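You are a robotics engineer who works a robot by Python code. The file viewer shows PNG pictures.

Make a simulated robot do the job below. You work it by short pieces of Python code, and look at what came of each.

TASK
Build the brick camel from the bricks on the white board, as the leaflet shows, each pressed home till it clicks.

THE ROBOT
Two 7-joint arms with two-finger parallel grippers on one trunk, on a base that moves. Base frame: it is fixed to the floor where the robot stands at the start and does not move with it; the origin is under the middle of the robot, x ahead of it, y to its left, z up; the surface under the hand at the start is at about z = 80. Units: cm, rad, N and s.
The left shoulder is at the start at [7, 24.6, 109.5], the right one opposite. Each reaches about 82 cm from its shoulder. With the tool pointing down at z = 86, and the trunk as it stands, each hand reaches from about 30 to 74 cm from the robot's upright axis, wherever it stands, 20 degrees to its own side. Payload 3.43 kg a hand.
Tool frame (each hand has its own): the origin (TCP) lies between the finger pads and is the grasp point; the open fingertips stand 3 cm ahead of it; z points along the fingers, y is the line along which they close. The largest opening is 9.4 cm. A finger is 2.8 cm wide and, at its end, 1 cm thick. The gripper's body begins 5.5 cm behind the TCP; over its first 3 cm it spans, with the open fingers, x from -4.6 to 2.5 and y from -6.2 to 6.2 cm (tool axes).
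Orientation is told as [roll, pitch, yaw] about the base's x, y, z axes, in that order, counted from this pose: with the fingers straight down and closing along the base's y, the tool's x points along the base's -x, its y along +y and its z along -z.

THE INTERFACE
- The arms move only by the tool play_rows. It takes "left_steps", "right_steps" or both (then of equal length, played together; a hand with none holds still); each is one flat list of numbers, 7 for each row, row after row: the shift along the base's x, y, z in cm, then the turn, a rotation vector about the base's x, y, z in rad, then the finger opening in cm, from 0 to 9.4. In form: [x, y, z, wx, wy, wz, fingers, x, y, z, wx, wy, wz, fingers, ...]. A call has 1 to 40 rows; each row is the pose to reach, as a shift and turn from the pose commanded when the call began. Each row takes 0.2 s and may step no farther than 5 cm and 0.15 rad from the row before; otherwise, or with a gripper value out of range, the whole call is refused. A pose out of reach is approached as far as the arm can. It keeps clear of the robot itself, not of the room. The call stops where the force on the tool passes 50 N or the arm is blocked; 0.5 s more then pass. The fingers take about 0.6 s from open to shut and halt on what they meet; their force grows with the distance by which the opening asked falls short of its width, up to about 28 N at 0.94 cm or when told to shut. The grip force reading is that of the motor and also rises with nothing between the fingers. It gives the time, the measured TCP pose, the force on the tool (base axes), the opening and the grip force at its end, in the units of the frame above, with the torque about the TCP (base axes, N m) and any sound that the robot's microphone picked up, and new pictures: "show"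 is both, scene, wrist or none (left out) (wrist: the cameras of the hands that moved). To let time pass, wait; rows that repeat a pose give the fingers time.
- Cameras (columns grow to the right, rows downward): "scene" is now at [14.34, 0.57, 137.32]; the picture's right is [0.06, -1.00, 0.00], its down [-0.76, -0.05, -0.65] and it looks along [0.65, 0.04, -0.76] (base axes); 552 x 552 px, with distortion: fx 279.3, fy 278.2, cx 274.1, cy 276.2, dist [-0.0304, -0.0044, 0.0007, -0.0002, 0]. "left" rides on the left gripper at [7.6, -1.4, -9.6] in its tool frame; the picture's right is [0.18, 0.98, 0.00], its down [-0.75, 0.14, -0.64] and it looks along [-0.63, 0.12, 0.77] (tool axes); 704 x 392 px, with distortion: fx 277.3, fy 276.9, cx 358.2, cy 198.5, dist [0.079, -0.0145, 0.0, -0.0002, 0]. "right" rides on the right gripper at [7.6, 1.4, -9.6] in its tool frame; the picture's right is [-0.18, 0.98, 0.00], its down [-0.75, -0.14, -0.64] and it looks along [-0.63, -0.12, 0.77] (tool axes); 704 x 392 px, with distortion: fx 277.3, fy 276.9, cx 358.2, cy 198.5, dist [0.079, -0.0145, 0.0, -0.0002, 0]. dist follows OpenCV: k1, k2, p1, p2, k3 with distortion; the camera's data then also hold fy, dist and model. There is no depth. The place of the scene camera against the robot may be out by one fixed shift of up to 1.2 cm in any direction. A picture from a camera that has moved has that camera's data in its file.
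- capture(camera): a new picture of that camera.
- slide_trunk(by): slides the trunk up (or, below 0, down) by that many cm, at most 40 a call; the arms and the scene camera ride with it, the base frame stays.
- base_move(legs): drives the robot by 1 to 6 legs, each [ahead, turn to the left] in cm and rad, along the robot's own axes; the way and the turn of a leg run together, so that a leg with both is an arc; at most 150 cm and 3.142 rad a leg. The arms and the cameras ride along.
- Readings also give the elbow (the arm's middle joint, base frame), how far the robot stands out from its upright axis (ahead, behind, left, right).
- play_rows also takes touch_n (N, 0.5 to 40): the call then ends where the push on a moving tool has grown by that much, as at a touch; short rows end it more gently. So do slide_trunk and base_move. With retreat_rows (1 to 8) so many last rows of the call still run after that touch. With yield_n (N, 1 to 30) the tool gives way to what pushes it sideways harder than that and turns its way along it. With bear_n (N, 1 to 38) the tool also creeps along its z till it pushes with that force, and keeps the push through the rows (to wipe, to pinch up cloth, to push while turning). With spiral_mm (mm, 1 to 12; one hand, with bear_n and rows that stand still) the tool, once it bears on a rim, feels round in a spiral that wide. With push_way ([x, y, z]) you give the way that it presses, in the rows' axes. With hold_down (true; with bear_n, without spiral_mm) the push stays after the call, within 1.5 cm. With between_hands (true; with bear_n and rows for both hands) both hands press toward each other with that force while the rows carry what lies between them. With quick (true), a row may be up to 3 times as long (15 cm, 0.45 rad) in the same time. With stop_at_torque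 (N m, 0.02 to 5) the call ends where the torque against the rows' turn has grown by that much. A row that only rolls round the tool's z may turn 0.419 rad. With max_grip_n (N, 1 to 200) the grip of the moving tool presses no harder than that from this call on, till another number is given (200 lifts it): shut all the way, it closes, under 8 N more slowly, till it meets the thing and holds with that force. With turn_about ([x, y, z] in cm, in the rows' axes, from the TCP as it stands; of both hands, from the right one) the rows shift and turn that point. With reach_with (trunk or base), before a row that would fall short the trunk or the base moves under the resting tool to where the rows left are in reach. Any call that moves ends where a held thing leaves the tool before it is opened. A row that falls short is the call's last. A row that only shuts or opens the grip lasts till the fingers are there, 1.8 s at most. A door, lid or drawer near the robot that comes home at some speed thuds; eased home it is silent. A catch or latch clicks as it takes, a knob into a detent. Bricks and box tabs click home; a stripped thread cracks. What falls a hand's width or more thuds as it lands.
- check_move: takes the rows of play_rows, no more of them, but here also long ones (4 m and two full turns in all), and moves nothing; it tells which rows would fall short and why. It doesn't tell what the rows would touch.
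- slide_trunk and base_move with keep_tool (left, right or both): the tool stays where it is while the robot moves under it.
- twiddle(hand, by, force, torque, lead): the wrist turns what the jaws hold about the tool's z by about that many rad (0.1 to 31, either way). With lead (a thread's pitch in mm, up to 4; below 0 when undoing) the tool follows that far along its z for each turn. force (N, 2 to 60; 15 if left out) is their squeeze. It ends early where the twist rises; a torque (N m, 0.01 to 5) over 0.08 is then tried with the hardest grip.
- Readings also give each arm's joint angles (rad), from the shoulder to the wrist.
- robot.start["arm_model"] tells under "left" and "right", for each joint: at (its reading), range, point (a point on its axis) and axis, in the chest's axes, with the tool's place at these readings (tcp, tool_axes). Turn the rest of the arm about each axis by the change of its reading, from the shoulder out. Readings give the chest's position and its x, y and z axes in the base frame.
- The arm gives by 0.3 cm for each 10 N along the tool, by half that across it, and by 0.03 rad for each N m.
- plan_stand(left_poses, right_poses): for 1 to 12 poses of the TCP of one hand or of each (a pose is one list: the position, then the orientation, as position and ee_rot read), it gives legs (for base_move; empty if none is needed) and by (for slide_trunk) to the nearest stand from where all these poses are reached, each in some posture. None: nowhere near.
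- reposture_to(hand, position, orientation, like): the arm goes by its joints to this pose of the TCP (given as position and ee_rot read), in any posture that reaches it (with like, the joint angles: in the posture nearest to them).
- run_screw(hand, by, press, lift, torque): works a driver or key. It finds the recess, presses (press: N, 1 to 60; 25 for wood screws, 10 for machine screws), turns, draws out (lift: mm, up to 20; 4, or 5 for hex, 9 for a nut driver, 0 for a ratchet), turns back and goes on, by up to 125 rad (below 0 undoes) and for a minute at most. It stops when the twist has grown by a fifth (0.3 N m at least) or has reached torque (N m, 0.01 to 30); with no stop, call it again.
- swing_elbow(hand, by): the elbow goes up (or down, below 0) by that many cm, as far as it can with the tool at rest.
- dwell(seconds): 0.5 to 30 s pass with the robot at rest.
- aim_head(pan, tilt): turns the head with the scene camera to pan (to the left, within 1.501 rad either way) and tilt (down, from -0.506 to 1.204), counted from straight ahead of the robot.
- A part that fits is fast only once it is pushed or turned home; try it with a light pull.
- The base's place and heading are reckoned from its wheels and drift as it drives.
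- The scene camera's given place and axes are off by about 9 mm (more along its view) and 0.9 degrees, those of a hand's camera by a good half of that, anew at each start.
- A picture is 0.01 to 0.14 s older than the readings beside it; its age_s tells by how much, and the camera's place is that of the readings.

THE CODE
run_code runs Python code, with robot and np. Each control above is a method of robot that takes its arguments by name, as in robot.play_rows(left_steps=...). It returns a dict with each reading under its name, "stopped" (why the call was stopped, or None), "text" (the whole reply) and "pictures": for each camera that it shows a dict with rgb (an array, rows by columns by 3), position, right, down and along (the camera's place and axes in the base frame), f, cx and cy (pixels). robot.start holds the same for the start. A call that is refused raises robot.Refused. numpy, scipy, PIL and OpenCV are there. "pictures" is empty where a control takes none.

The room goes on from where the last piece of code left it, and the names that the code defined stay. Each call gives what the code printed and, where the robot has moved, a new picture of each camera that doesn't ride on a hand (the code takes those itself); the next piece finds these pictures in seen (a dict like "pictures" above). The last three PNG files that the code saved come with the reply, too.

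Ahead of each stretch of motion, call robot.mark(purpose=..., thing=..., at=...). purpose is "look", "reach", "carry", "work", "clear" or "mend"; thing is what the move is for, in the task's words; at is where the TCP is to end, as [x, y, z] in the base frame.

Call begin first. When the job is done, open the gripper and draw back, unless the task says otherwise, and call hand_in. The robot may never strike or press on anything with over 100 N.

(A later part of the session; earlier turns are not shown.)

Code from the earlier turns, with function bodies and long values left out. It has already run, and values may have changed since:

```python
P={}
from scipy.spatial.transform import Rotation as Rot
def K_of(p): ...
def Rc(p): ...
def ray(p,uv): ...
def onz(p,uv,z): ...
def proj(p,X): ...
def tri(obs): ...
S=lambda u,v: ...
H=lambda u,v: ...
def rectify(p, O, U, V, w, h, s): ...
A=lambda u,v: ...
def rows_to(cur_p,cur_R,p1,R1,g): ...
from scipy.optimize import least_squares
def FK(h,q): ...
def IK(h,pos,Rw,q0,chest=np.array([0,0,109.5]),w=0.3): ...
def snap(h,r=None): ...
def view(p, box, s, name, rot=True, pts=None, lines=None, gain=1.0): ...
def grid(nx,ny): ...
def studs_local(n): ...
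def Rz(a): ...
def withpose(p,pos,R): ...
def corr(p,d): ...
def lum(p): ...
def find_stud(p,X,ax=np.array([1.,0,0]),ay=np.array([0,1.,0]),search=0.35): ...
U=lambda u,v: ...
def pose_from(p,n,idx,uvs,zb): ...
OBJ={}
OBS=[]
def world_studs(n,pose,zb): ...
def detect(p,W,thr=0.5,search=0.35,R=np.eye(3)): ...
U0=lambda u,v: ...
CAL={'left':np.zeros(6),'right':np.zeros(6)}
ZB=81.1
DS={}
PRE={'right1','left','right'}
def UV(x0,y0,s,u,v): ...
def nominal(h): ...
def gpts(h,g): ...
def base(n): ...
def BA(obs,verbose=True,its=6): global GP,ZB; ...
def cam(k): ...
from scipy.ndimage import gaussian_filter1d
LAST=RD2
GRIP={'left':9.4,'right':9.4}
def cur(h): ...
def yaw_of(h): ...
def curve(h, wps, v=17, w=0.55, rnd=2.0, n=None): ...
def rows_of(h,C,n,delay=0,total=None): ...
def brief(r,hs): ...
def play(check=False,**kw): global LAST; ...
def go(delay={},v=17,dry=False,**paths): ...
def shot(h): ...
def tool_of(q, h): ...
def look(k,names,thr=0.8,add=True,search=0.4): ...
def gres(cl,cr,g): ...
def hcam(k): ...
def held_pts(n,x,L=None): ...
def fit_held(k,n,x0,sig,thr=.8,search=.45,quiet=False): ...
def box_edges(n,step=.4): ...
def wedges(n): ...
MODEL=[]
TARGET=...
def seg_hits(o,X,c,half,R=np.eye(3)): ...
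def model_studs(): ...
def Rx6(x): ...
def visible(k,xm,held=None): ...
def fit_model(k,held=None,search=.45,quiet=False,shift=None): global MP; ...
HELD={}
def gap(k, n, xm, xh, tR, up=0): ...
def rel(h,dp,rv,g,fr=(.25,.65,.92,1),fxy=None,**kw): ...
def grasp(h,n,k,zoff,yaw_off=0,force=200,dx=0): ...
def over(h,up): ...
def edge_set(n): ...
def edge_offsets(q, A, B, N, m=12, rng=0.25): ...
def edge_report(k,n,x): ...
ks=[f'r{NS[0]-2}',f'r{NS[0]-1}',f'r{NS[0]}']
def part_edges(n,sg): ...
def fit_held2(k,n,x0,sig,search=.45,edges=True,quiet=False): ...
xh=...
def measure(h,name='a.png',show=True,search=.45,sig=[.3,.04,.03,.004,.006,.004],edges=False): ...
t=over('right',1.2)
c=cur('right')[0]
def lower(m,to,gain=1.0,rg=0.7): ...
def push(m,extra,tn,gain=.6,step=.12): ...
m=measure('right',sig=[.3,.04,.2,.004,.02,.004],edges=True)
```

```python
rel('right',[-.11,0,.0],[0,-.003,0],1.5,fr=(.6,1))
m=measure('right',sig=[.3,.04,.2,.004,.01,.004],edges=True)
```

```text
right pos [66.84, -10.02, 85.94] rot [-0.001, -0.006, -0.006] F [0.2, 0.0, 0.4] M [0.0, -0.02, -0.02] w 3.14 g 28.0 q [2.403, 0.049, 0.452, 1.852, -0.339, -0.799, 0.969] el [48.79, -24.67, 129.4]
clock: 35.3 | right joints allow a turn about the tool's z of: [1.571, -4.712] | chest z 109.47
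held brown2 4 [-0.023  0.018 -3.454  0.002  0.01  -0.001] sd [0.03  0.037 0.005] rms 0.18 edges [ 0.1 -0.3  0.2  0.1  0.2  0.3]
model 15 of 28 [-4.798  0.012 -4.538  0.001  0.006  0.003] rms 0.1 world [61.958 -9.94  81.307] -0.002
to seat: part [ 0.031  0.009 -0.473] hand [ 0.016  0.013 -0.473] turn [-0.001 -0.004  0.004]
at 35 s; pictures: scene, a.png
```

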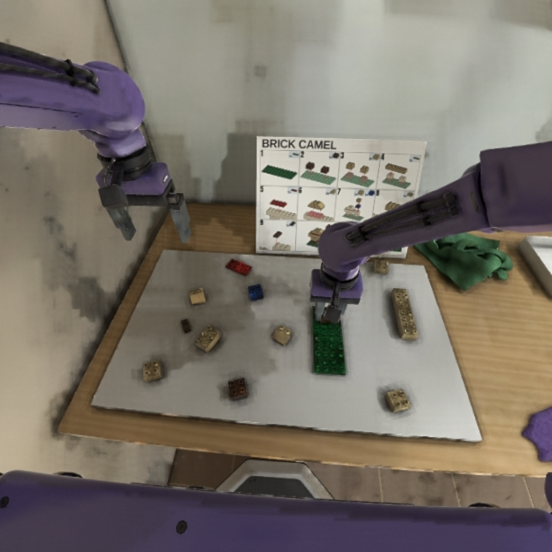

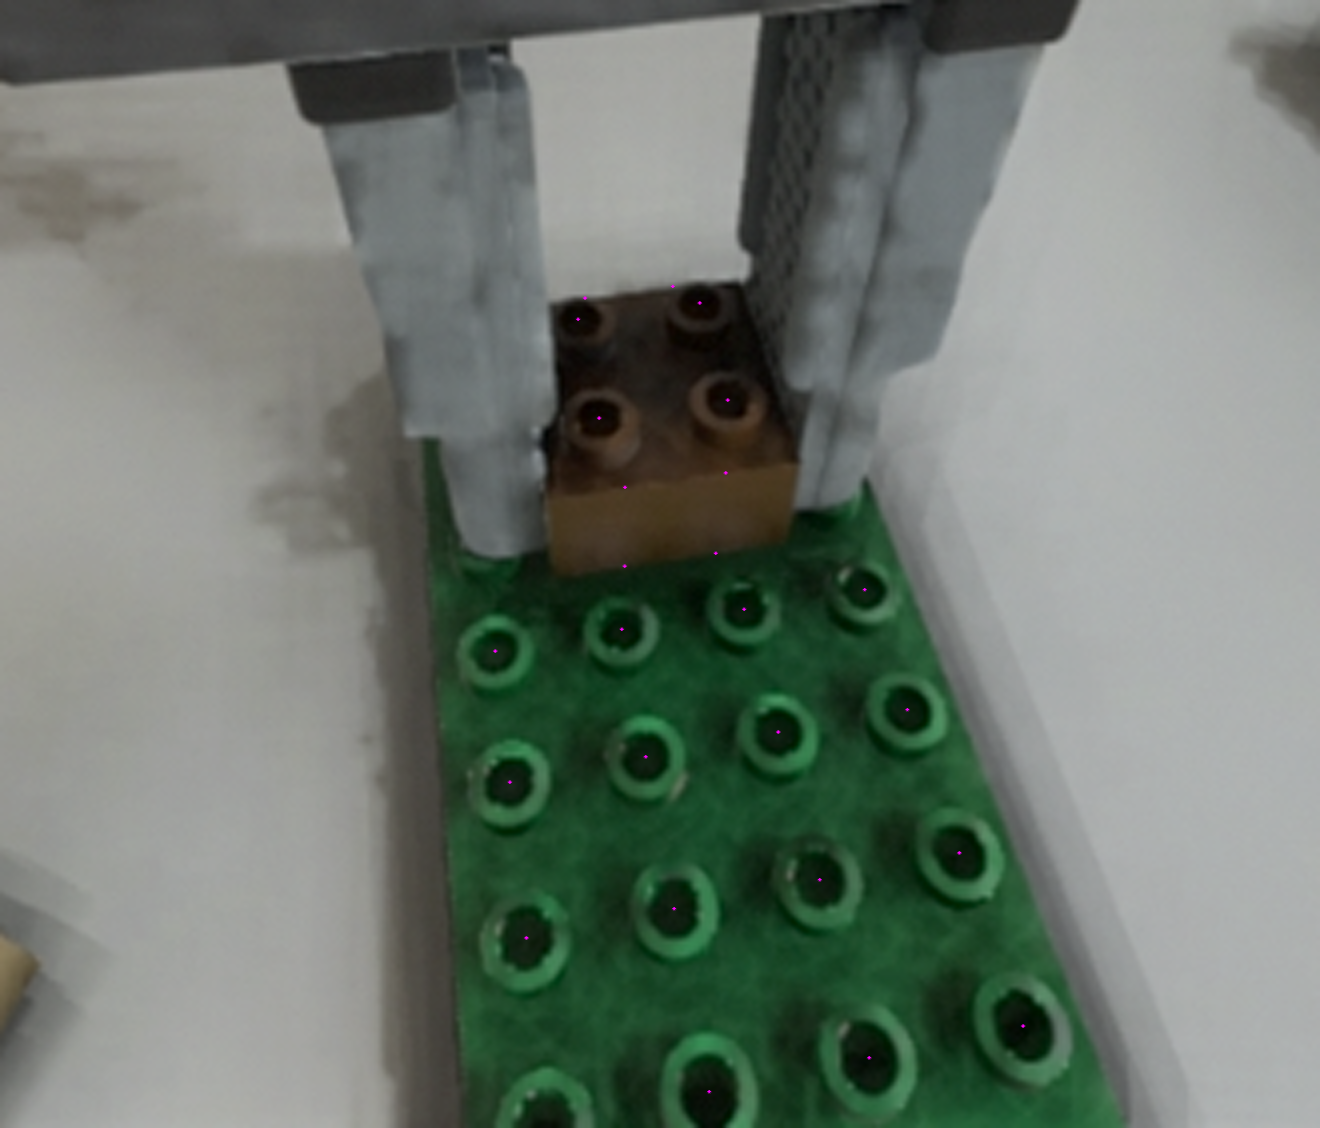

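```python
rel('right',[0,0,-.5],[0,0,0],1.5,fr=(.33,.67,1,1))
m=measure('right',sig=[.3,.04,.2,.004,.01,.004],edges=True)
```

```text
right pos [66.91, -10.05, 85.85] rot [-0.002, -0.006, -0.005] F [-2.0, -0.9, 8.8] M [-0.03, 0.07, 0.01] w 3.14 g 28.0 q [2.398, 0.049, 0.449, 1.848, -0.339, -0.799, 0.967] el [48.43, -24.66, 128.99]
clock: 36.3 | right joints allow a turn about the tool's z of: [1.571, -4.712] | chest z 109.53
held brown2 4 [-0.025  0.017 -3.452  0.002  0.011 -0.001] sd [0.029 0.036 0.005] rms 0.19 edges [ 0.1 -0.1  0.   0.1  0.2  0.3]
model 15 of 28 [-4.772  0.005 -4.445  0.002  0.005 -0.003] rms 0.13 world [ 61.907 -10.005  81.35 ] -0.007
to seat: part [ 0.057 -0.027 -0.375] hand [ 0.036 -0.028 -0.375] turn [ 0.    -0.006 -0.002]
at 36 s; pictures: scene, a.png
```

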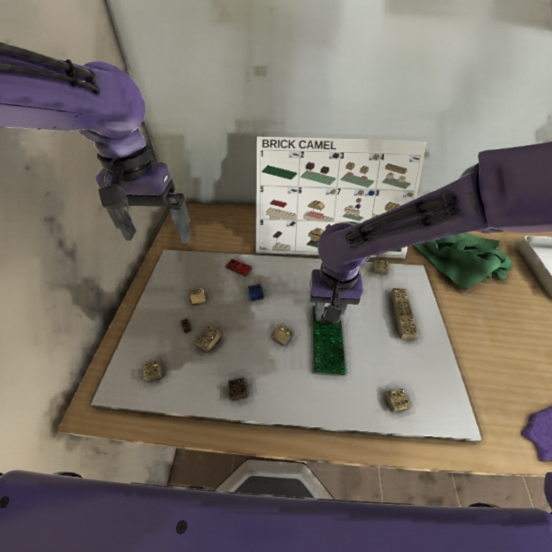

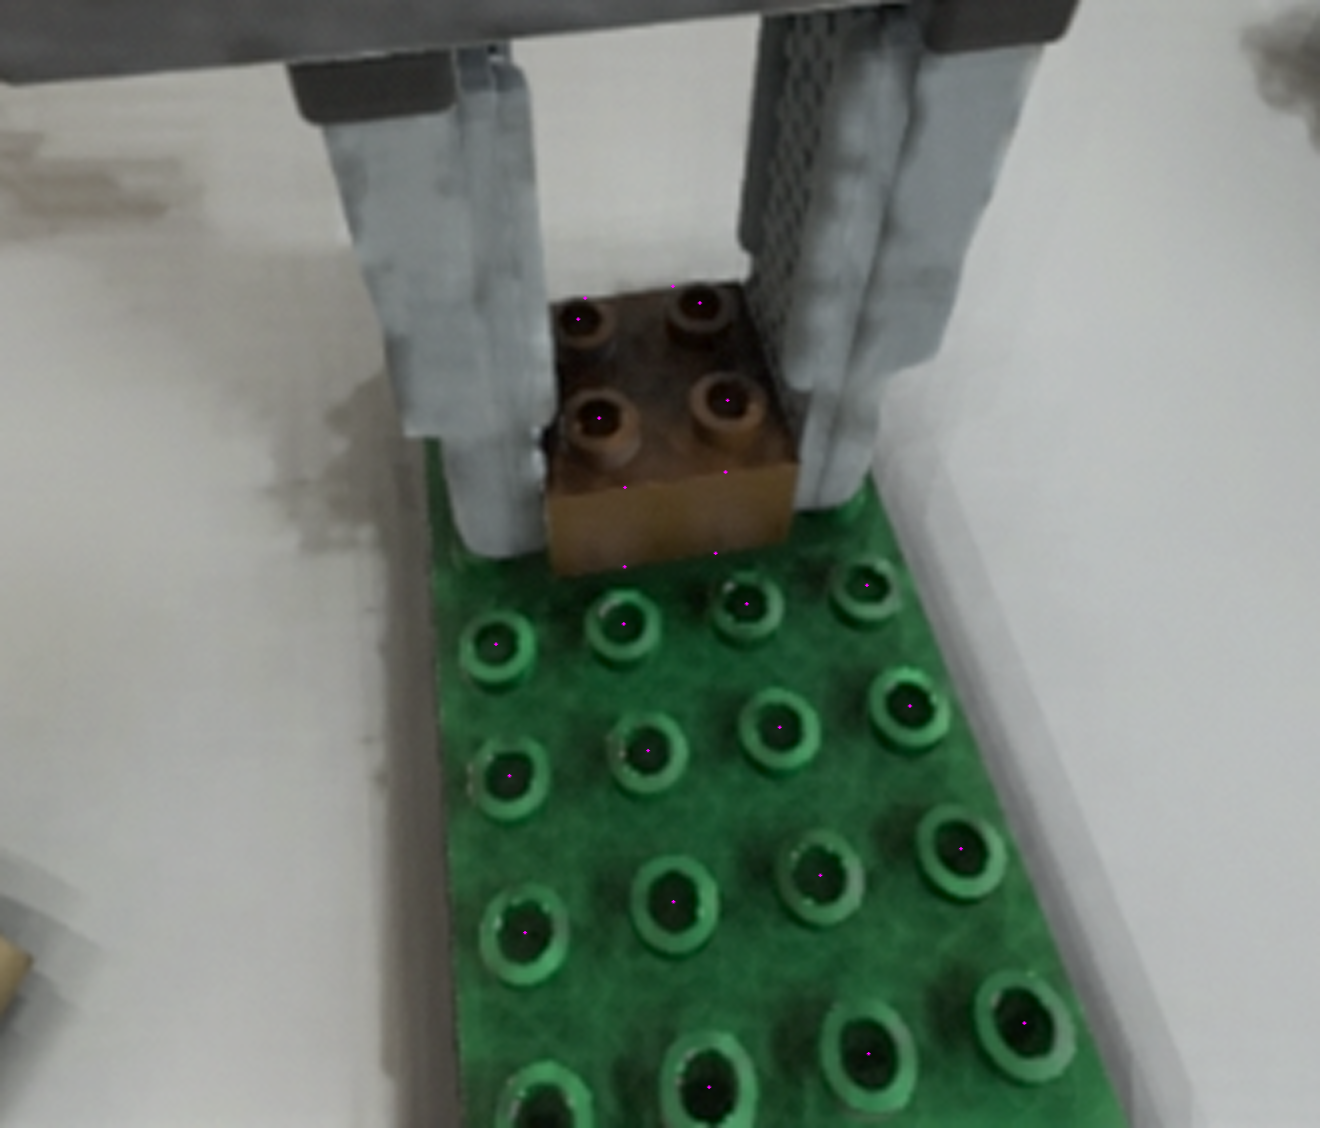

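```python
rel('right',[0,0,-.5],[0,0,0],1.5,fr=(.33,.67,1,1))
m=measure('right',sig=[.3,.04,.2,.004,.01,.004],edges=True)
```

```text
right pos [66.87, -9.94, 85.66] rot [0.001, -0.006, -0.005] F [0.2, -2.3, 15.8] M [0.1, 0.18, 0.01] w 3.14 g 28.0 q [2.393, 0.047, 0.447, 1.847, -0.34, -0.792, 0.963] el [48.69, -24.58, 129.0]
clock: 37.1 | right joints allow a turn about the tool's z of: [1.571, -4.712] | chest z 109.53
held brown2 4 [-0.027  0.013 -3.452  0.002  0.012 -0.001] sd [0.03  0.037 0.005] rms 0.23 edges [ 0.1 -0.1  0.   0.1  0.2  0.3]
model 15 of 28 [-4.774 -0.001 -4.275  0.     0.007 -0.003] rms 0.1 world [62.041 -9.858 81.421] -0.006
to seat: part [ 0.057 -0.031 -0.215] hand [ 0.04  -0.023 -0.215] turn [-0.002 -0.005 -0.002]
at 37 s; pictures: scene, a.png
```

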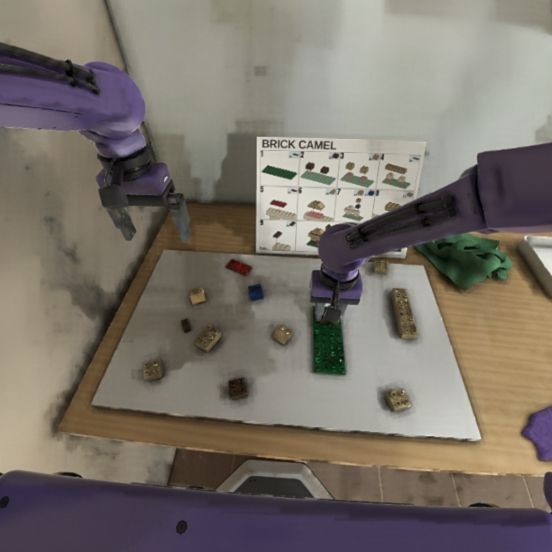

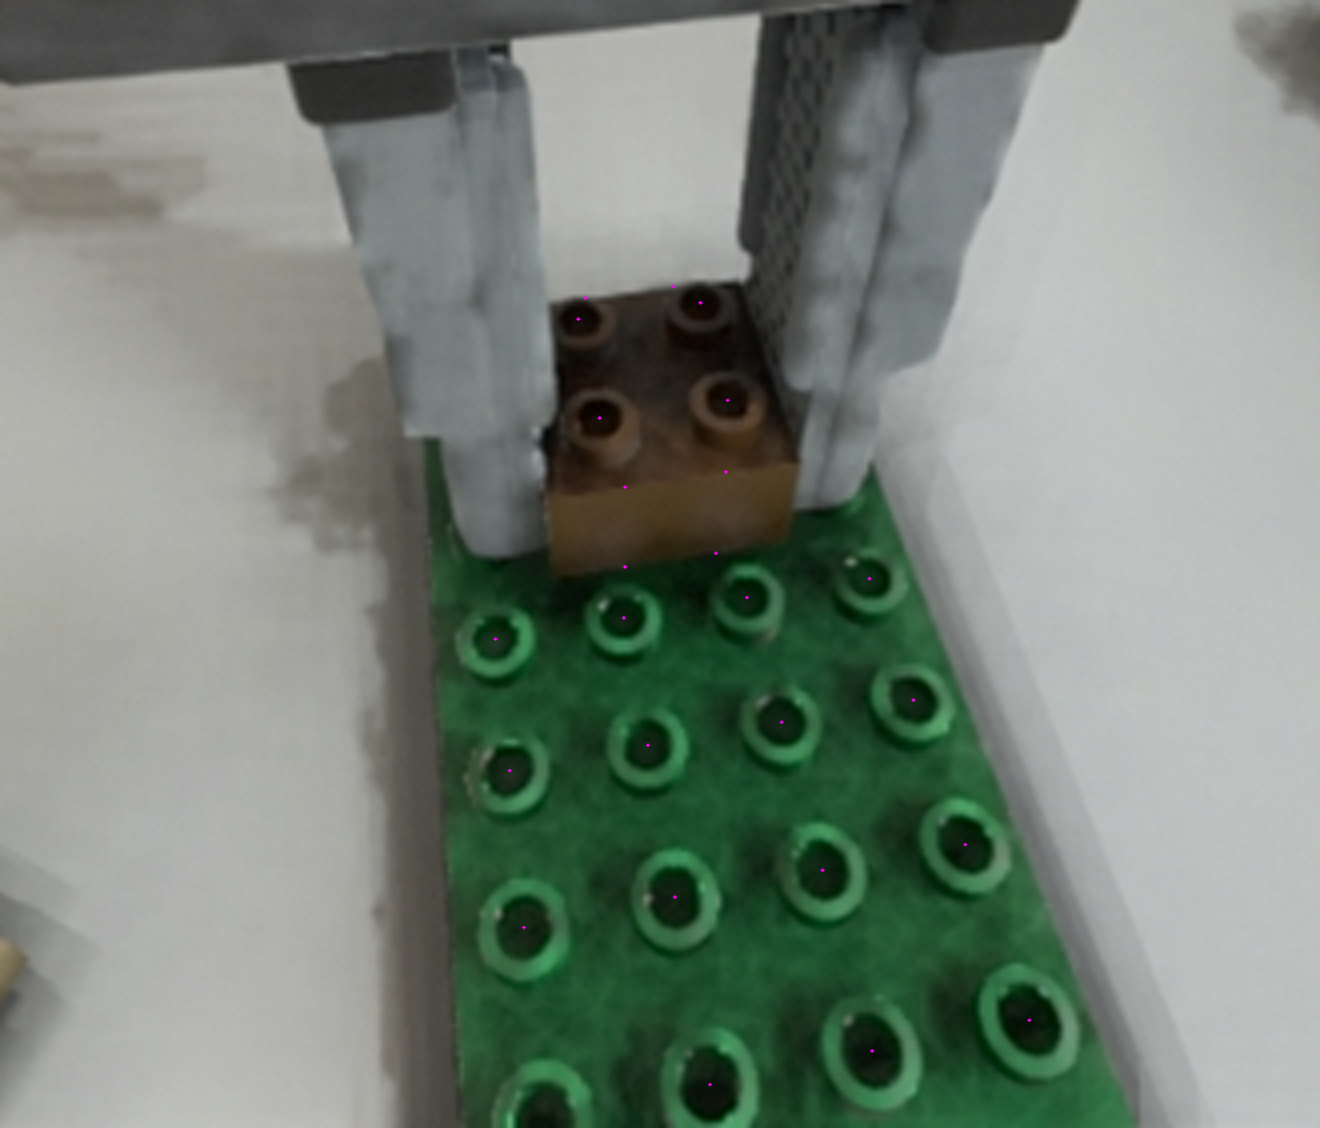

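```python
robot.mark(purpose='mend',thing='dark brown 2x2 brick',at=[66.9,-9.9,86.2])
r=play(right_steps=[0,0,.4,0,0,0,3.9, 0,0,.7,0,0,0,3.9, 0,0,1.25,0,0.003,0,3.9, 0,0,1.3,0,0.003,0,3.9])
x=HELD['right'][1].copy(); x[2]-=.55; HELD['right']=('brown2',x)
m=measure('right',sig=[.3,.2,.3,.01,.01,.02],edges=True)
```

```text
right pos [66.7, -9.87, 86.24] rot [-0.002, -0.006, -0.005] F [-0.1, -0.7, -0.1] M [0.02, 0.03, -0.01] w 3.93 g 0.1 q [2.412, 0.047, 0.452, 1.855, -0.33, -0.805, 0.967] el [48.56, -24.48, 129.34]
clock: 38.2 | right joints allow a turn about the tool's z of: [1.571, -4.712] | chest z 109.41
held brown2 4 [ 0.066  0.318 -4.     0.004  0.006 -0.023] sd [0.03  0.038 0.005] rms 0.17 edges [ 0.1 -0.2  0.1  0.2  0.2  0.1]
model 15 of 28 [-4.708  0.458 -4.796  0.004  0.005 -0.028] rms 0.12 world [61.986 -9.338 81.329] -0.032
to seat: part [ 0.028  0.002 -0.18 ] hand [ 0.021  0.001 -0.18 ] turn [ 0.    -0.001 -0.005]
at 38 s; pictures: scene, a.png
```

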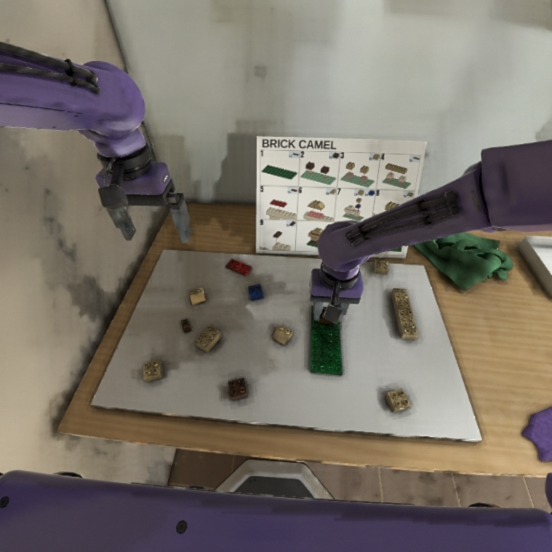

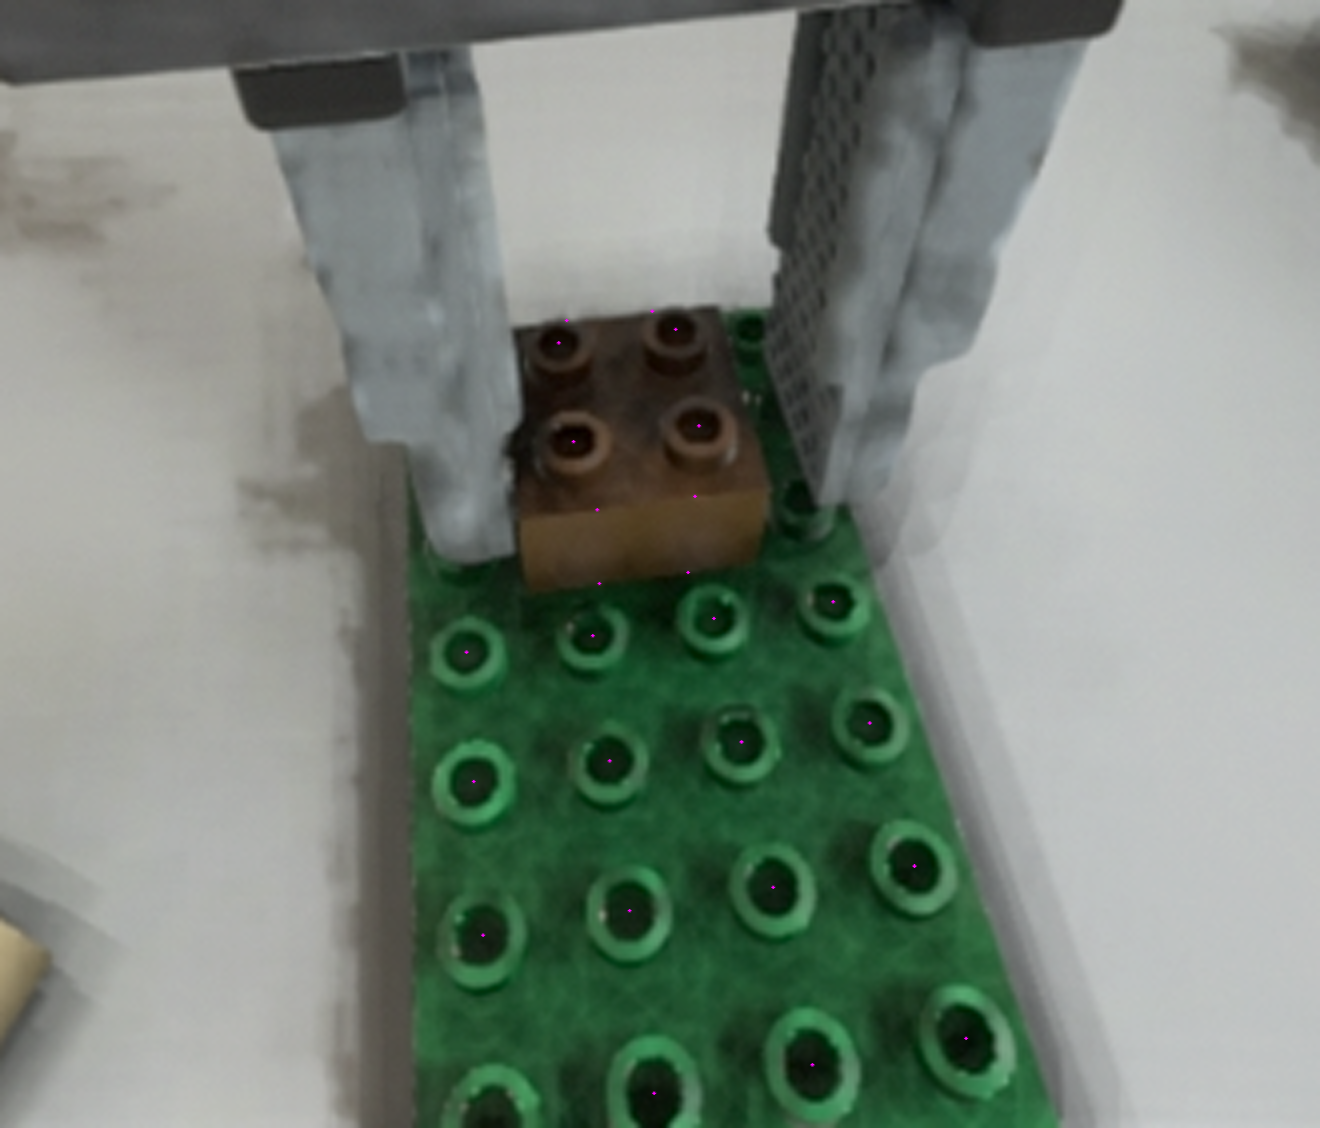

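```python
r=play(right_steps=[0.04,0.28,0,0,0,0,3.9, 0.04,0.28,0,0,0,0,1.5])
x=m['xh'].copy(); x[1]=0;x[5]=0; HELD['right']=('brown2',x)
m=measure('right',sig=[.3,.2,.3,.01,.01,.02],edges=True,show=False); HELD['right']=('brown2',m['xh'])
robot.mark(purpose='work',thing='dark brown 2x2 brick',at=[66.8,-9.6,86.0])
rel('right',[0,0,-.9],[0,0,0],1.5,fr=(.25,.5,.75,1,1))
m=measure('right',sig=[.3,.04,.2,.004,.01,.004],edges=True)
```

```text
right pos [66.92, -9.65, 86.19] rot [-0.006, -0.004, -0.005] F [-0.4, -2.3, 2.9] M [-0.03, 0.01, 0.0] w 3.05 g 27.8 q [2.409, 0.04, 0.456, 1.847, -0.325, -0.81, 0.97] el [48.64, -24.19, 129.42]
clock: 38.8 | right joints allow a turn about the tool's z of: [1.571, -4.712] | chest z 109.42
held brown2 4 [-0.082  0.017 -3.971  0.003  0.007  0.001] sd [0.031 0.039 0.005] rms 0.18 edges [-0.  -0.   0.   0.   0.2  0.2]
model 15 of 28 [-4.822  0.015 -4.8    0.005  0.005 -0.006] rms 0.12 world [61.924 -9.8   81.304] -0.011
to seat: part [ 0.064 -0.037 -0.215] hand [ 0.057 -0.045 -0.215] turn [ 0.002 -0.002 -0.008]
right pos [66.78, -9.7, 86.08] rot [-0.004, -0.004, -0.006] F [1.8, -3.2, 18.5] M [0.04, 0.04, -0.01] w 3.05 g 27.9 q [2.402, 0.04, 0.454, 1.841, -0.323, -0.808, 0.967] el [48.59, -24.3, 129.0]
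clock: 39.9 | right joints allow a turn about the tool's z of: [1.571, -4.712] | heard: click | chest z 109.45
held brown2 4 [-0.076  0.015 -3.978  0.003  0.007  0.002] sd [0.033 0.041 0.005] rms 0.17 edges [-0.1  0.   0.1 -0.   0.2  0.2]
model 15 of 28 [-4.82   0.006 -4.683  0.004  0.004 -0.005] rms 0.11 world [61.923 -9.564 81.42 ] -0.01
to seat: part [ 0.059 -0.037 -0.085] hand [ 0.049 -0.042 -0.085] turn [ 0.001 -0.002 -0.007]
at 40 s; pictures: scene, a.png
```

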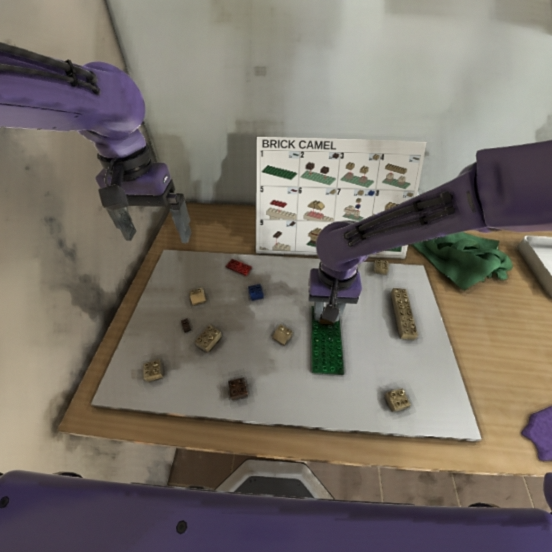

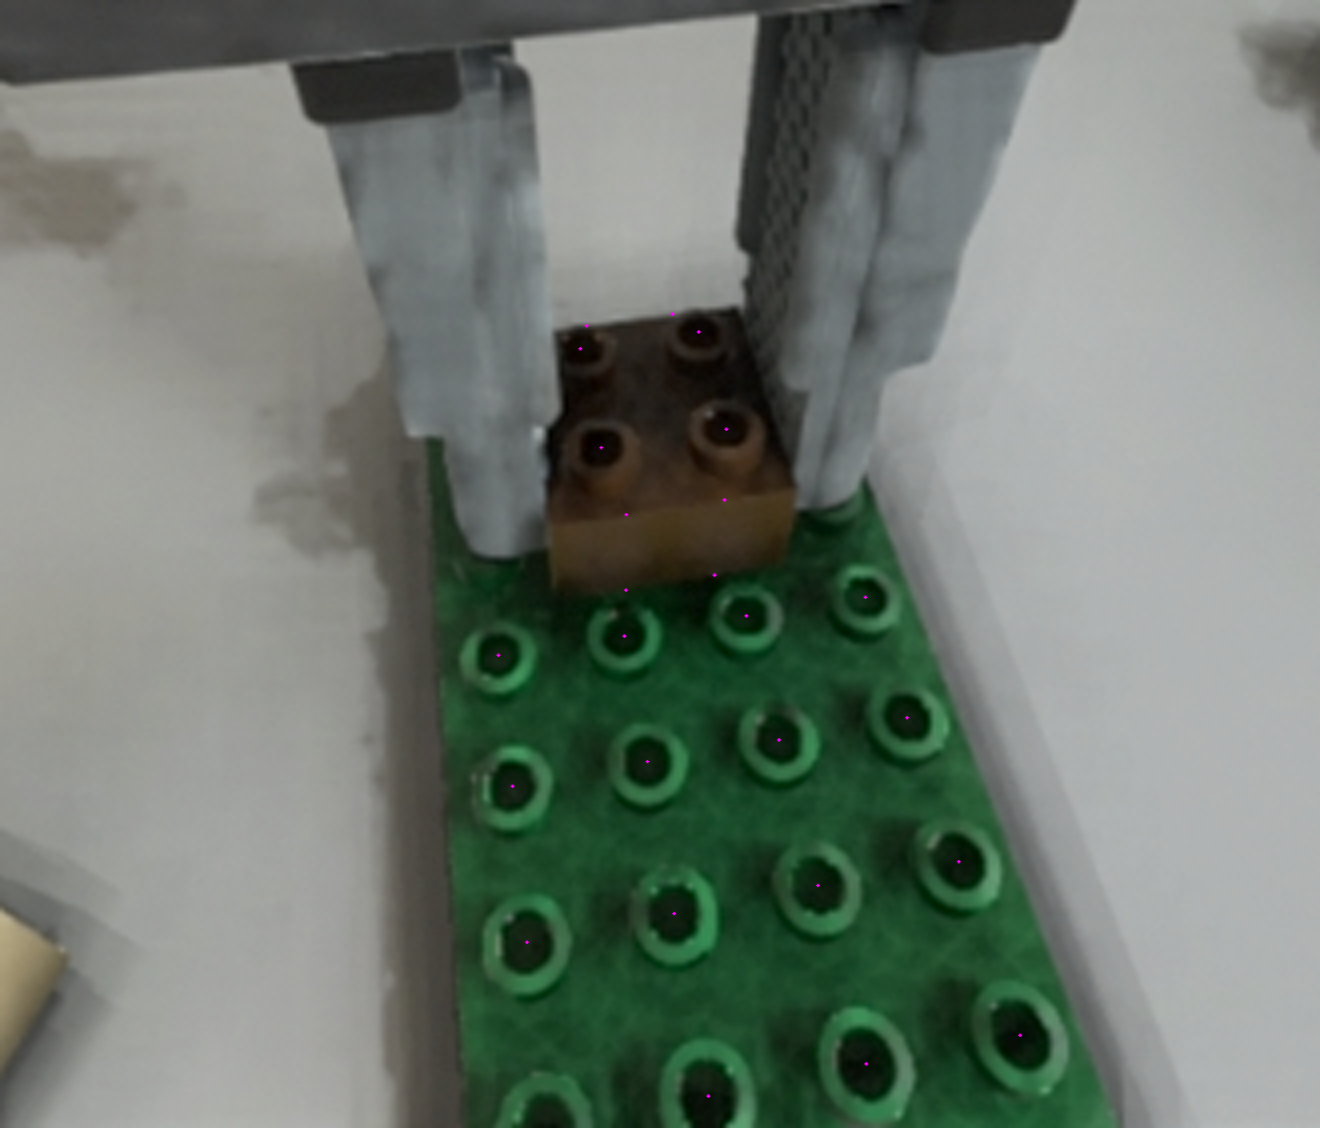

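```python
def camw(k):
    q=cam(k)
    if k in PRE: q=withpose(q,q['position']+np.array([.29,.29,0]),Rc(q))
    return q
c1=UV(540,0,5,783,552); c0=(179-((565+.5)/6-.5),391-((238+.5)/6-.5))
print(tri([(camw('left2'),c1),(camw('left'),c0)]))
print(tri([(camw('left2'),UV(540,0,5,135,868)),(camw('right2'),UV(230,100,7,455,205))]))
print(tri([(camw('left2'),UV(540,0,5,18,1155)),(camw('right2'),UV(230,100,7,520,628))]))
print(tri([(camw('left2'),UV(540,0,5,660,1248)),(camw('right2'),UV(230,100,7,1218,535))]))
print(OBJ['tanF'],OBJ['brown1'])
```

```text
(array([ 97.427, -11.867,  96.218]), [array([ 1.9, -0.9]), array([-1.2,  0.9])])
(array([93.172, -2.375, 88.557]), [array([ 0.1, -0.1]), array([0. , 0.1])])
(array([88.873, -2.419, 81.001]), [array([ 0. , -0.1]), array([0. , 0.1])])
(array([ 88.995, -17.55 ,  81.063]), [array([ 0.1, -0.4]), array([-0. ,  0.4])])
[ 83.077 -25.048  -0.181] [49.729  7.876  0.311]
at 40 s; pictures: none, as the robot has not moved
```

```python
def release(h,g=4.6,up=None):
    F=LAST[h+'_contact_force'][2]; u=max(F,0)*0.043 if up is None else up
    r=play(**{h+'_steps':[0,0,u*.6,0,0,0,1.5, 0,0,u,0,0,0,1.5, 0,0,u,0,0,0,g]})
    n,xh=HELD[h]; k=shot(h)
    x,p1=fit_held2(k,n,xh,[.3,.3,.3,.006,.01,.02]); xm,p2,tR=fit_model(k,(n,x)); print('seat check',gap(k,n,xm,x,tR)[2])
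    t=TARGET[n]; MODEL.append((n,)+tuple(t)); del HELD[h]; return k
robot.mark(purpose='clear',thing='dark brown 2x2 brick',at=[66.8,-9.6,90])
release('right')
c=cur('right')[0]; b=OBJ['brown1']; t=OBJ['tanF']
PL=dict(right=[[c[0],c[1],89.6,0,4.6],[t[0]-2,t[1]+1.5,90.5,t[2],5],[t[0],t[1],89.5,t[2],5],[t[0],t[1],87.3,t[2],5]],
        left=[[b[0]+2,b[1]+1.5,92.5,b[2],5.4],[b[0],b[1],90,b[2],5],[b[0],b[1],87.3,b[2],5]])
kw=go(dry=True,**PL)
```

```text
right pos [66.71, -9.74, 86.1] rot [-0.004, -0.002, -0.006] F [0.0, -0.6, -0.7] M [-0.01, 0.0, -0.04] w 4.53 g 0.0 q [2.409, 0.04, 0.454, 1.85, -0.321, -0.805, 0.967] el [48.55, -24.53, 129.21]
clock: 40.8 | right joints allow a turn about the tool's z of: [1.571, -4.712] | chest z 109.36
held brown2 4 [ 0.04  -0.006 -3.987  0.002  0.006  0.001] sd [0.035 0.042 0.005] rms 0.09 edges [-0.1 -0.2  0.   0.1  0.1  0.2]
model 15 of 28 [-4.723 -0.002 -4.664  0.002  0.004 -0.006] rms 0.14 world [61.939 -9.672 81.38 ] -0.011
seat check [ 0.04  -0.026 -0.056]
12 every row is in reach
at 41 s; pictures: scene
```

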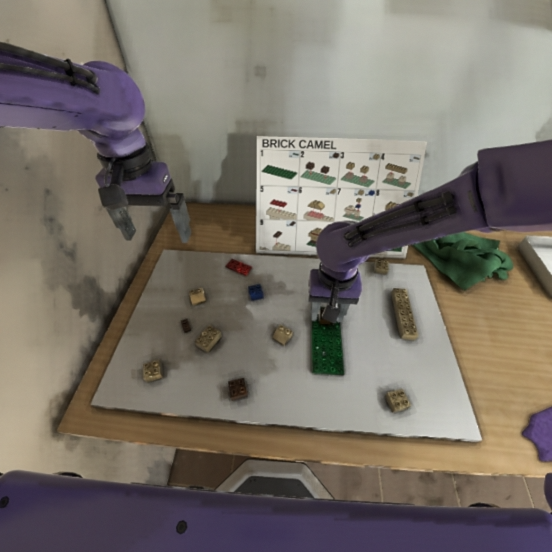

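```python
robot.mark(purpose='reach',thing='second dark brown 2x2 brick (left hand) and tan 2x2 brick (right hand)',at=[b[0],b[1],ZB+4])
go(**PL)
kl=shot('left'); pl=look(kl,['brown1','slope2','head']); kr=shot('right'); pr=look(kr,['tanF']); BA(OBS,verbose=False)
print(CAL,ZB)
for h,k,n in(('left',kl,'brown1'),('right',kr,'tanF')): print(tool_of(cam(k),h)[0],OBJ[n],DS[k])
view(P[kl],(0,0,704,392),2,'a.png',pts=pl);view(P[kr],(0,0,704,392),2,'b.png',pts=pr)
```

```text
left pos [49.78, 7.79, 87.12] rot [0.001, -0.003, 0.309] F [0.8, 0.3, -0.6] M [-0.01, 0.01, 0.01] w 5.04 g 0.0 q [2.847, -0.175, 0.621, 2.4, 0.028, -0.464, 1.147] el [37.37, 17.84, 135.71]
right pos [83.4, -25.08, 87.24] rot [-0.001, -0.001, -0.181] F [0.0, 0.0, 0.1] M [-0.01, 0.0, 0.03] w 4.93 g 0.0 q [2.063, 0.251, 0.368, 1.103, -0.168, -1.248, 0.763] el [53.26, -30.76, 120.47]
clock: 43.7 | left joints allow a turn about the tool's z of: [5.411, -0.873] | right joints allow a turn about the tool's z of: [2.618, -4.189] | chest z 109.31
brown1 4 [49.849  7.876  0.311] rms 0.08
slope2 not seen 1
head not seen 0
tanF 4 [ 83.008 -25.025  -0.168] rms 0.13
{'left': array([-0.101,  0.366, -1.067,  0.003, -0.003, -0.003]), 'right': array([ 0.288, -0.689, -0.749, -0.005,  0.008, -0.006])} 81.39930349338802
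[49.817  7.839 87.043] [49.751  7.882  0.311] [ 0.043 -0.06  -0.038  0.001  0.     0.   ]
[ 83.366 -24.999  87.321] [ 83.079 -25.052  -0.172] [ 0.004  0.052 -0.01  -0.    -0.     0.   ]
at 44 s; pictures: scene, a.png, b.png
```

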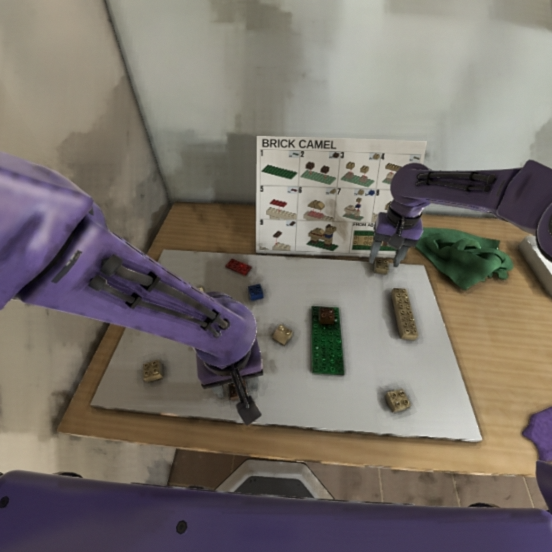

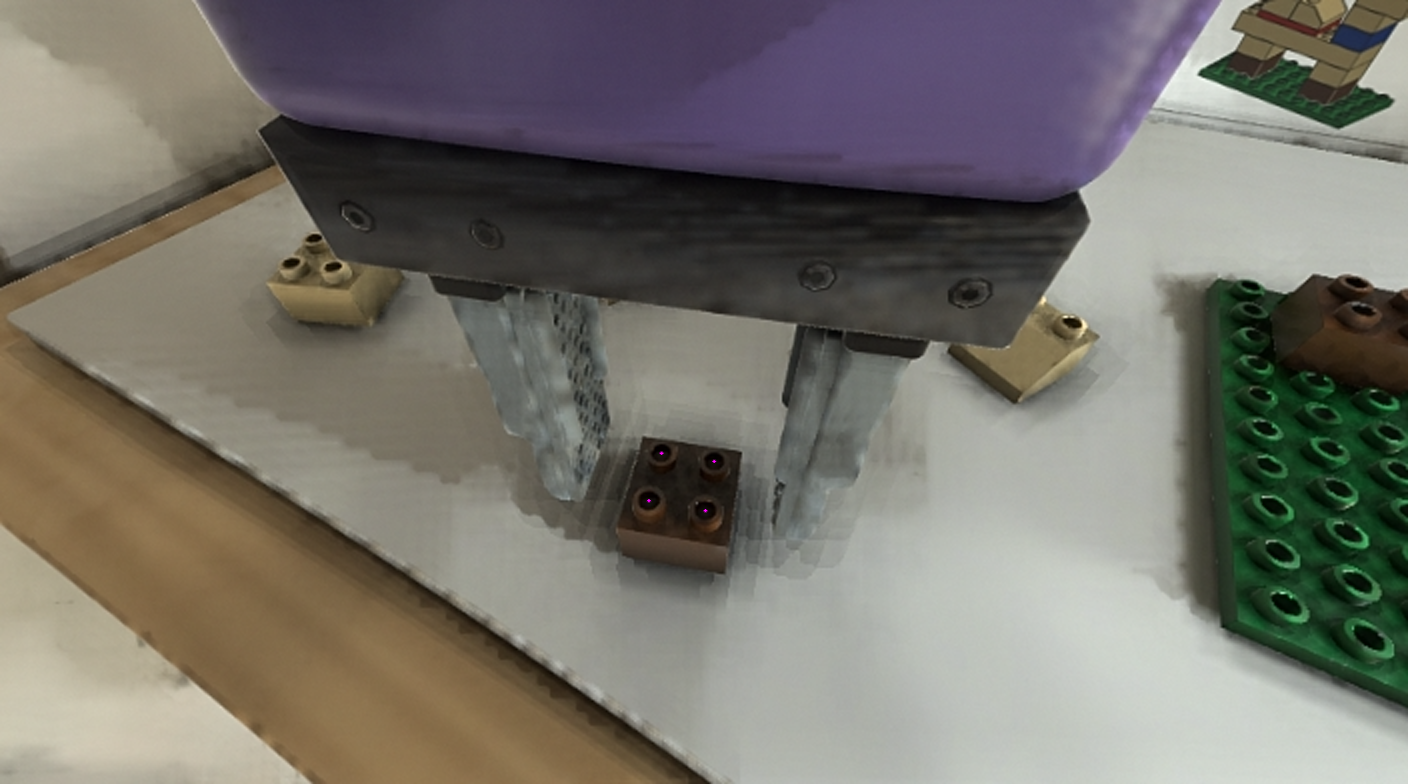

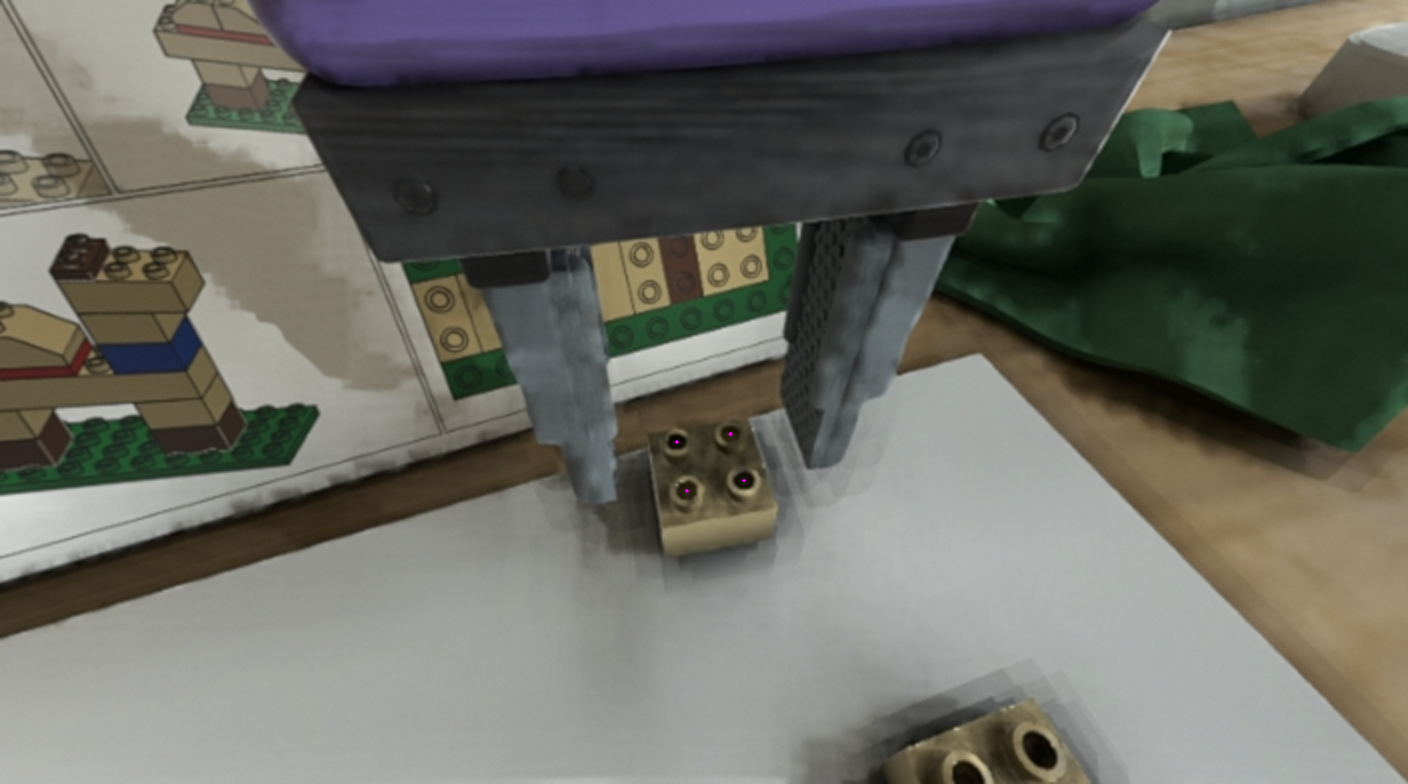

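```python
def grasp(specs,force=200):
    # specs: hand -> (name, shot, zoff, yaw_off)
    kw={}
    for h,(n,k,zoff,yo) in specs.items():
        tp,tR=tool_of(cam(k),h); b=OBJ[n]; Rt=Rot.from_euler('z',b[2]+yo); dp=np.array([b[0],b[1],ZB+zoff])-tp; rv=(Rt*tR.inv()).as_rotvec()*[.6,.6,1]; rows=[]
        for f in (.2,.6,.9,1): fx=min(1,f*1.6); rows+=[dp[0]*fx,dp[1]*fx,dp[2]*f,*(rv*fx),GRIP[h]]
        kw[h+'_steps']=[float(a) for a in rows]
    play(**kw); XA={}
    for h,(n,k,zoff,yo) in specs.items():
        k=shot(h); tp,tR=tool_of(cam(k),h); tl=(tR.inv()*Rot.from_euler('z',tR.as_euler('xyz')[2])).as_rotvec()
        XA[h],_=fit_held2(k,n,[0,0,ZB-(tp[2]+cur(h)[0][2])/2,tl[0],tl[1],-yo],[.5,.5,.06,.002,.002,.1])
    return XA
def close(specs,XA,force=200):
    play(**{h+'_steps':[0,0,0,0,0,0,1.5] for h in specs},max_grip_n=force)
    for (h,(n,k,zoff,yo)),nm in zip(specs.items(),'bc'):
        k=shot(h); xa=XA[h]; xh,pts=fit_held2(k,n,[xa[0],0,xa[2],0,xa[4],-yo],[.3,.1,.1,.006,.008,.01])
        HELD[h]=(n,xh); view(P[k],(230,130,480,310),5,nm+'.png',pts=pts,gain=1.3)
SP=dict(left=('brown1',kl,4.02,0),right=('tanF',kr,3.7,0))
XA=grasp(SP)
if -4.2<XA['left'][2]<-3.88 and XA['right'][2]<-3.5: close(SP,XA)
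```

```text
left pos [49.74, 7.79, 85.68] rot [-0.001, -0.003, 0.309] F [-0.1, -0.4, -0.5] M [-0.02, 0.03, -0.02] w 5.04 g 0.1 q [2.805, -0.209, 0.609, 2.398, 0.012, -0.403, 1.129] el [38.93, 16.92, 135.1]
right pos [83.03, -25.01, 85.15] rot [-0.001, 0.0, -0.172] F [-0.5, 0.4, 0.5] M [-0.02, 0.0, 0.01] w 4.93 g 0.0 q [2.037, 0.25, 0.36, 1.124, -0.19, -1.189, 0.74] el [53.77, -30.62, 119.77]
clock: 44.9 | left joints allow a turn about the tool's z of: [5.411, -0.698] | right joints allow a turn about the tool's z of: [2.618, -4.189] | chest z 109.31
held brown1 4 [ 0.019 -0.046 -4.211  0.003  0.003  0.007] sd [0.02  0.032 0.002] rms 0.12 edges [ 0.1  0.2  0.1  0.1 -0.  -0. ]
held tanF 4 [ 0.225 -0.138 -3.797  0.002 -0.     0.   ] sd [0.025 0.035 0.002] rms 0.12 edges [-0.4 -0.   0.1  0.1  0.5  0.8]
at 45 s; pictures: scene
```

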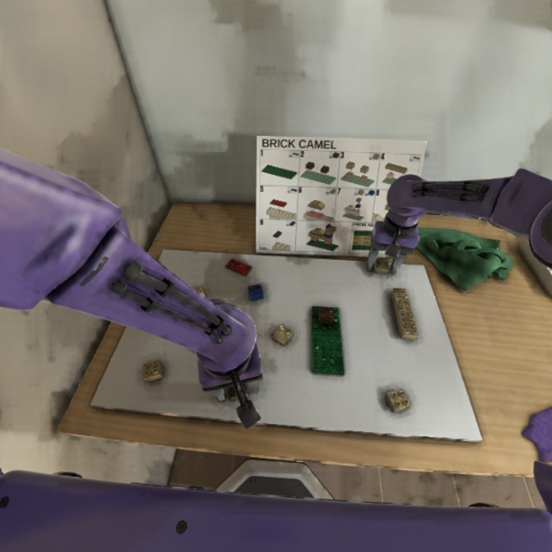

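```python
CMD={h:list(cur(h)) for h in('left','right')}
def play(check=False,**kw):
    global LAST
    hs=[h for h in('left','right') if h+'_steps' in kw]
    if check:
        t=robot.check_move(**{h+'_steps':kw[h+'_steps'] for h in hs})['text']
        if 'every row is in reach' not in t: raise RuntimeError(t)
    r=robot.play_rows(**kw); LAST=r
    for h in hs:
        row=kw[h+'_steps'][-7:]; GRIP[h]=row[6]; mp,mR=cur(h)
        if r['stopped'] or 'touch' in r['text'] or 'bear_n' in kw: CMD[h]=[mp,mR]
        else:
            cp=CMD[h][0]+row[:3]; cR=Rot.from_rotvec(row[3:6])*CMD[h][1]; d=mp-cp; dr=(mR*cR.inv()).as_rotvec()
            print('   dev',h,d.round(2),(dr*1000).round(0))
            a=.25 if np.linalg.norm(r[h+'_contact_force'])<2.5 else 0
            CMD[h]=[cp+a*d,Rot.from_rotvec(a*dr)*cR]
    brief(r,hs); return r
def yaw_of(h):
    y=CMD[h][1].as_euler('xyz')[2]
    if h=='right' and y<-1.6: y+=2*np.pi
    return y
def curve(h,wps,v=17,w=0.55,rnd=2.0):
    p0=CMD[h][0]; W=np.array([list(p0)+[yaw_of(h),GRIP[h]]]+[list(a) for a in wps],float)
    seg=np.maximum(np.maximum(np.linalg.norm(np.diff(W[:,:3],axis=0),axis=1)/v,np.abs(np.diff(W[:,3]))/w),np.abs(np.diff(W[:,4]))/14)+1e-4
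    seg[-1]*=1.6
    t=np.r_[0,np.cumsum(seg)]; tt=np.linspace(0,t[-1],400)
    C=np.stack([np.interp(tt,t,W[:,i]) for i in range(5)],1)
    if len(W)>2:
        sg=rnd/v/t[-1]*400*0.6; E=np.r_[2*C[0]-C[:0:-1],C,2*C[-1]-C[-2::-1]]
        C=gaussian_filter1d(E,sg,axis=0,mode='nearest')[399:799]; C[-1]=W[-1]; C[0]=W[0]
    return C,t[-1]
def rows_of(h,C,n,delay=0,total=None):
    p0,Rr=CMD[h]; y0=yaw_of(h); tilt0=Rot.from_euler('z',-y0)*Rr
    a=min(2.5/n,.5); u=(np.arange(200)+.5)/200; sp=np.minimum(1,np.minimum(u,1-u)/a); sp=np.sin(sp*np.pi/2)**1.3; s=np.r_[0,np.cumsum(sp)]/sp.sum()
    out=[]
    for i in range(1,(total or n)+1):
        f=np.interp(np.clip((i-delay)/n,0,1),np.linspace(0,1,201),s); c=np.array([np.interp(f*399,np.arange(400),C[:,k]) for k in range(5)])
        Rt=Rot.from_euler('z',c[3])*Rot.from_rotvec(tilt0.as_rotvec()*(1-f))
        out+=list(c[:3]-p0)+list((Rt*Rr.inv()).as_rotvec())+[float(np.clip(c[4],0,9.4))]
    return [float(x) for x in out]
def grasp(specs):
    kw={}
    for h,(n,k,zoff,yo) in specs.items():
        tp,tR=CMD[h]; b=OBJ[n]; Rt=Rot.from_euler('z',b[2]+yo); dp=np.array([b[0],b[1],ZB+zoff])-tp; rv=(Rt*tR.inv()).as_rotvec(); rows=[]
        for f in (.25,.65,.92,1): fx=min(1,f*1.6); rows+=[dp[0]*fx,dp[1]*fx,dp[2]*f,*(rv*fx),GRIP[h]]
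        kw[h+'_steps']=[float(a) for a in rows]
    play(**kw); XA={}
    for h,(n,k,zoff,yo) in specs.items():
        k=shot(h); tp,tR=tool_of(cam(k),h); tl=(tR.inv()*Rot.from_euler('z',tR.as_euler('xyz')[2])).as_rotvec()
        XA[h],_=fit_held2(k,n,[0,0,ZB-(tp[2]+cur(h)[0][2])/2,tl[0],tl[1],-yo],[.5,.5,.06,.002,.002,.1])
    return XA
def close(specs,XA,force=200,trim=True):
    kw={}
    for h,(n,k,zoff,yo) in specs.items():
        xa=XA[h]; d=np.array([xa[0],xa[1],xa[2]+zoff]); d=d*(np.abs(d)>.12) if trim else d*0; w=CMD[h][1].apply(d); XA[h]=xa-np.r_[d,0,0,0]
        kw[h+'_steps']=[float(a) for a in [*w,0,0,0,min(GRIP[h],4.4),*w,0,0,0,1.5]]
    play(**kw,max_grip_n=force)
    for (h,(n,k,zoff,yo)),nm in zip(specs.items(),'bc'):
        k=shot(h); xa=XA[h]; xh,pts=fit_held2(k,n,[xa[0],0,xa[2],0,xa[4],-yo],[.3,.1,.1,.006,.008,.01])
        HELD[h]=(n,xh); view(P[k],(230,130,480,310),5,nm+'.png',pts=pts,gain=1.3)
close(SP,XA)
```

```text
dev left [-0.06  0.16  0.  ] [-3.  0. 10.]
   dev right [-0.09 -0.07 -0.09] [0. 0. 0.]
left pos [49.68, 7.95, 85.49] rot [-0.004, -0.002, 0.319] F [0.3, -0.3, 0.9] M [-0.01, 0.01, -0.01] w 3.07 g 27.8 q [2.8, -0.213, 0.607, 2.4, 0.016, -0.394, 1.131] el [38.69, 16.66, 134.95]
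right pos [83.14, -25.25, 85.06] rot [-0.001, 0.0, -0.172] F [-0.7, 0.7, 0.5] M [0.0, -0.04, -0.01] w 3.06 g 28.4 q [2.03, 0.25, 0.361, 1.108, -0.187, -1.197, 0.737] el [53.72, -31.02, 119.3]
clock: 45.5 | left joints allow a turn about the tool's z of: [5.411, -0.698] | right joints allow a turn about the tool's z of: [2.618, -4.189] | chest z 109.31
held brown1 4 [ 0.051  0.015 -4.013  0.001  0.005 -0.   ] sd [0.024 0.035 0.004] rms 0.15 edges [0.  0.  0.1 0.1 0.1 0.1]
held tanF 4 [ 0.097 -0.02  -3.739 -0.     0.013 -0.003] sd [0.039 0.045 0.006] rms 0.61 edges [ 0.6  0.5  0.1 -0.2  0.   0.7]
at 46 s; pictures: scene, b.png, c.png
```

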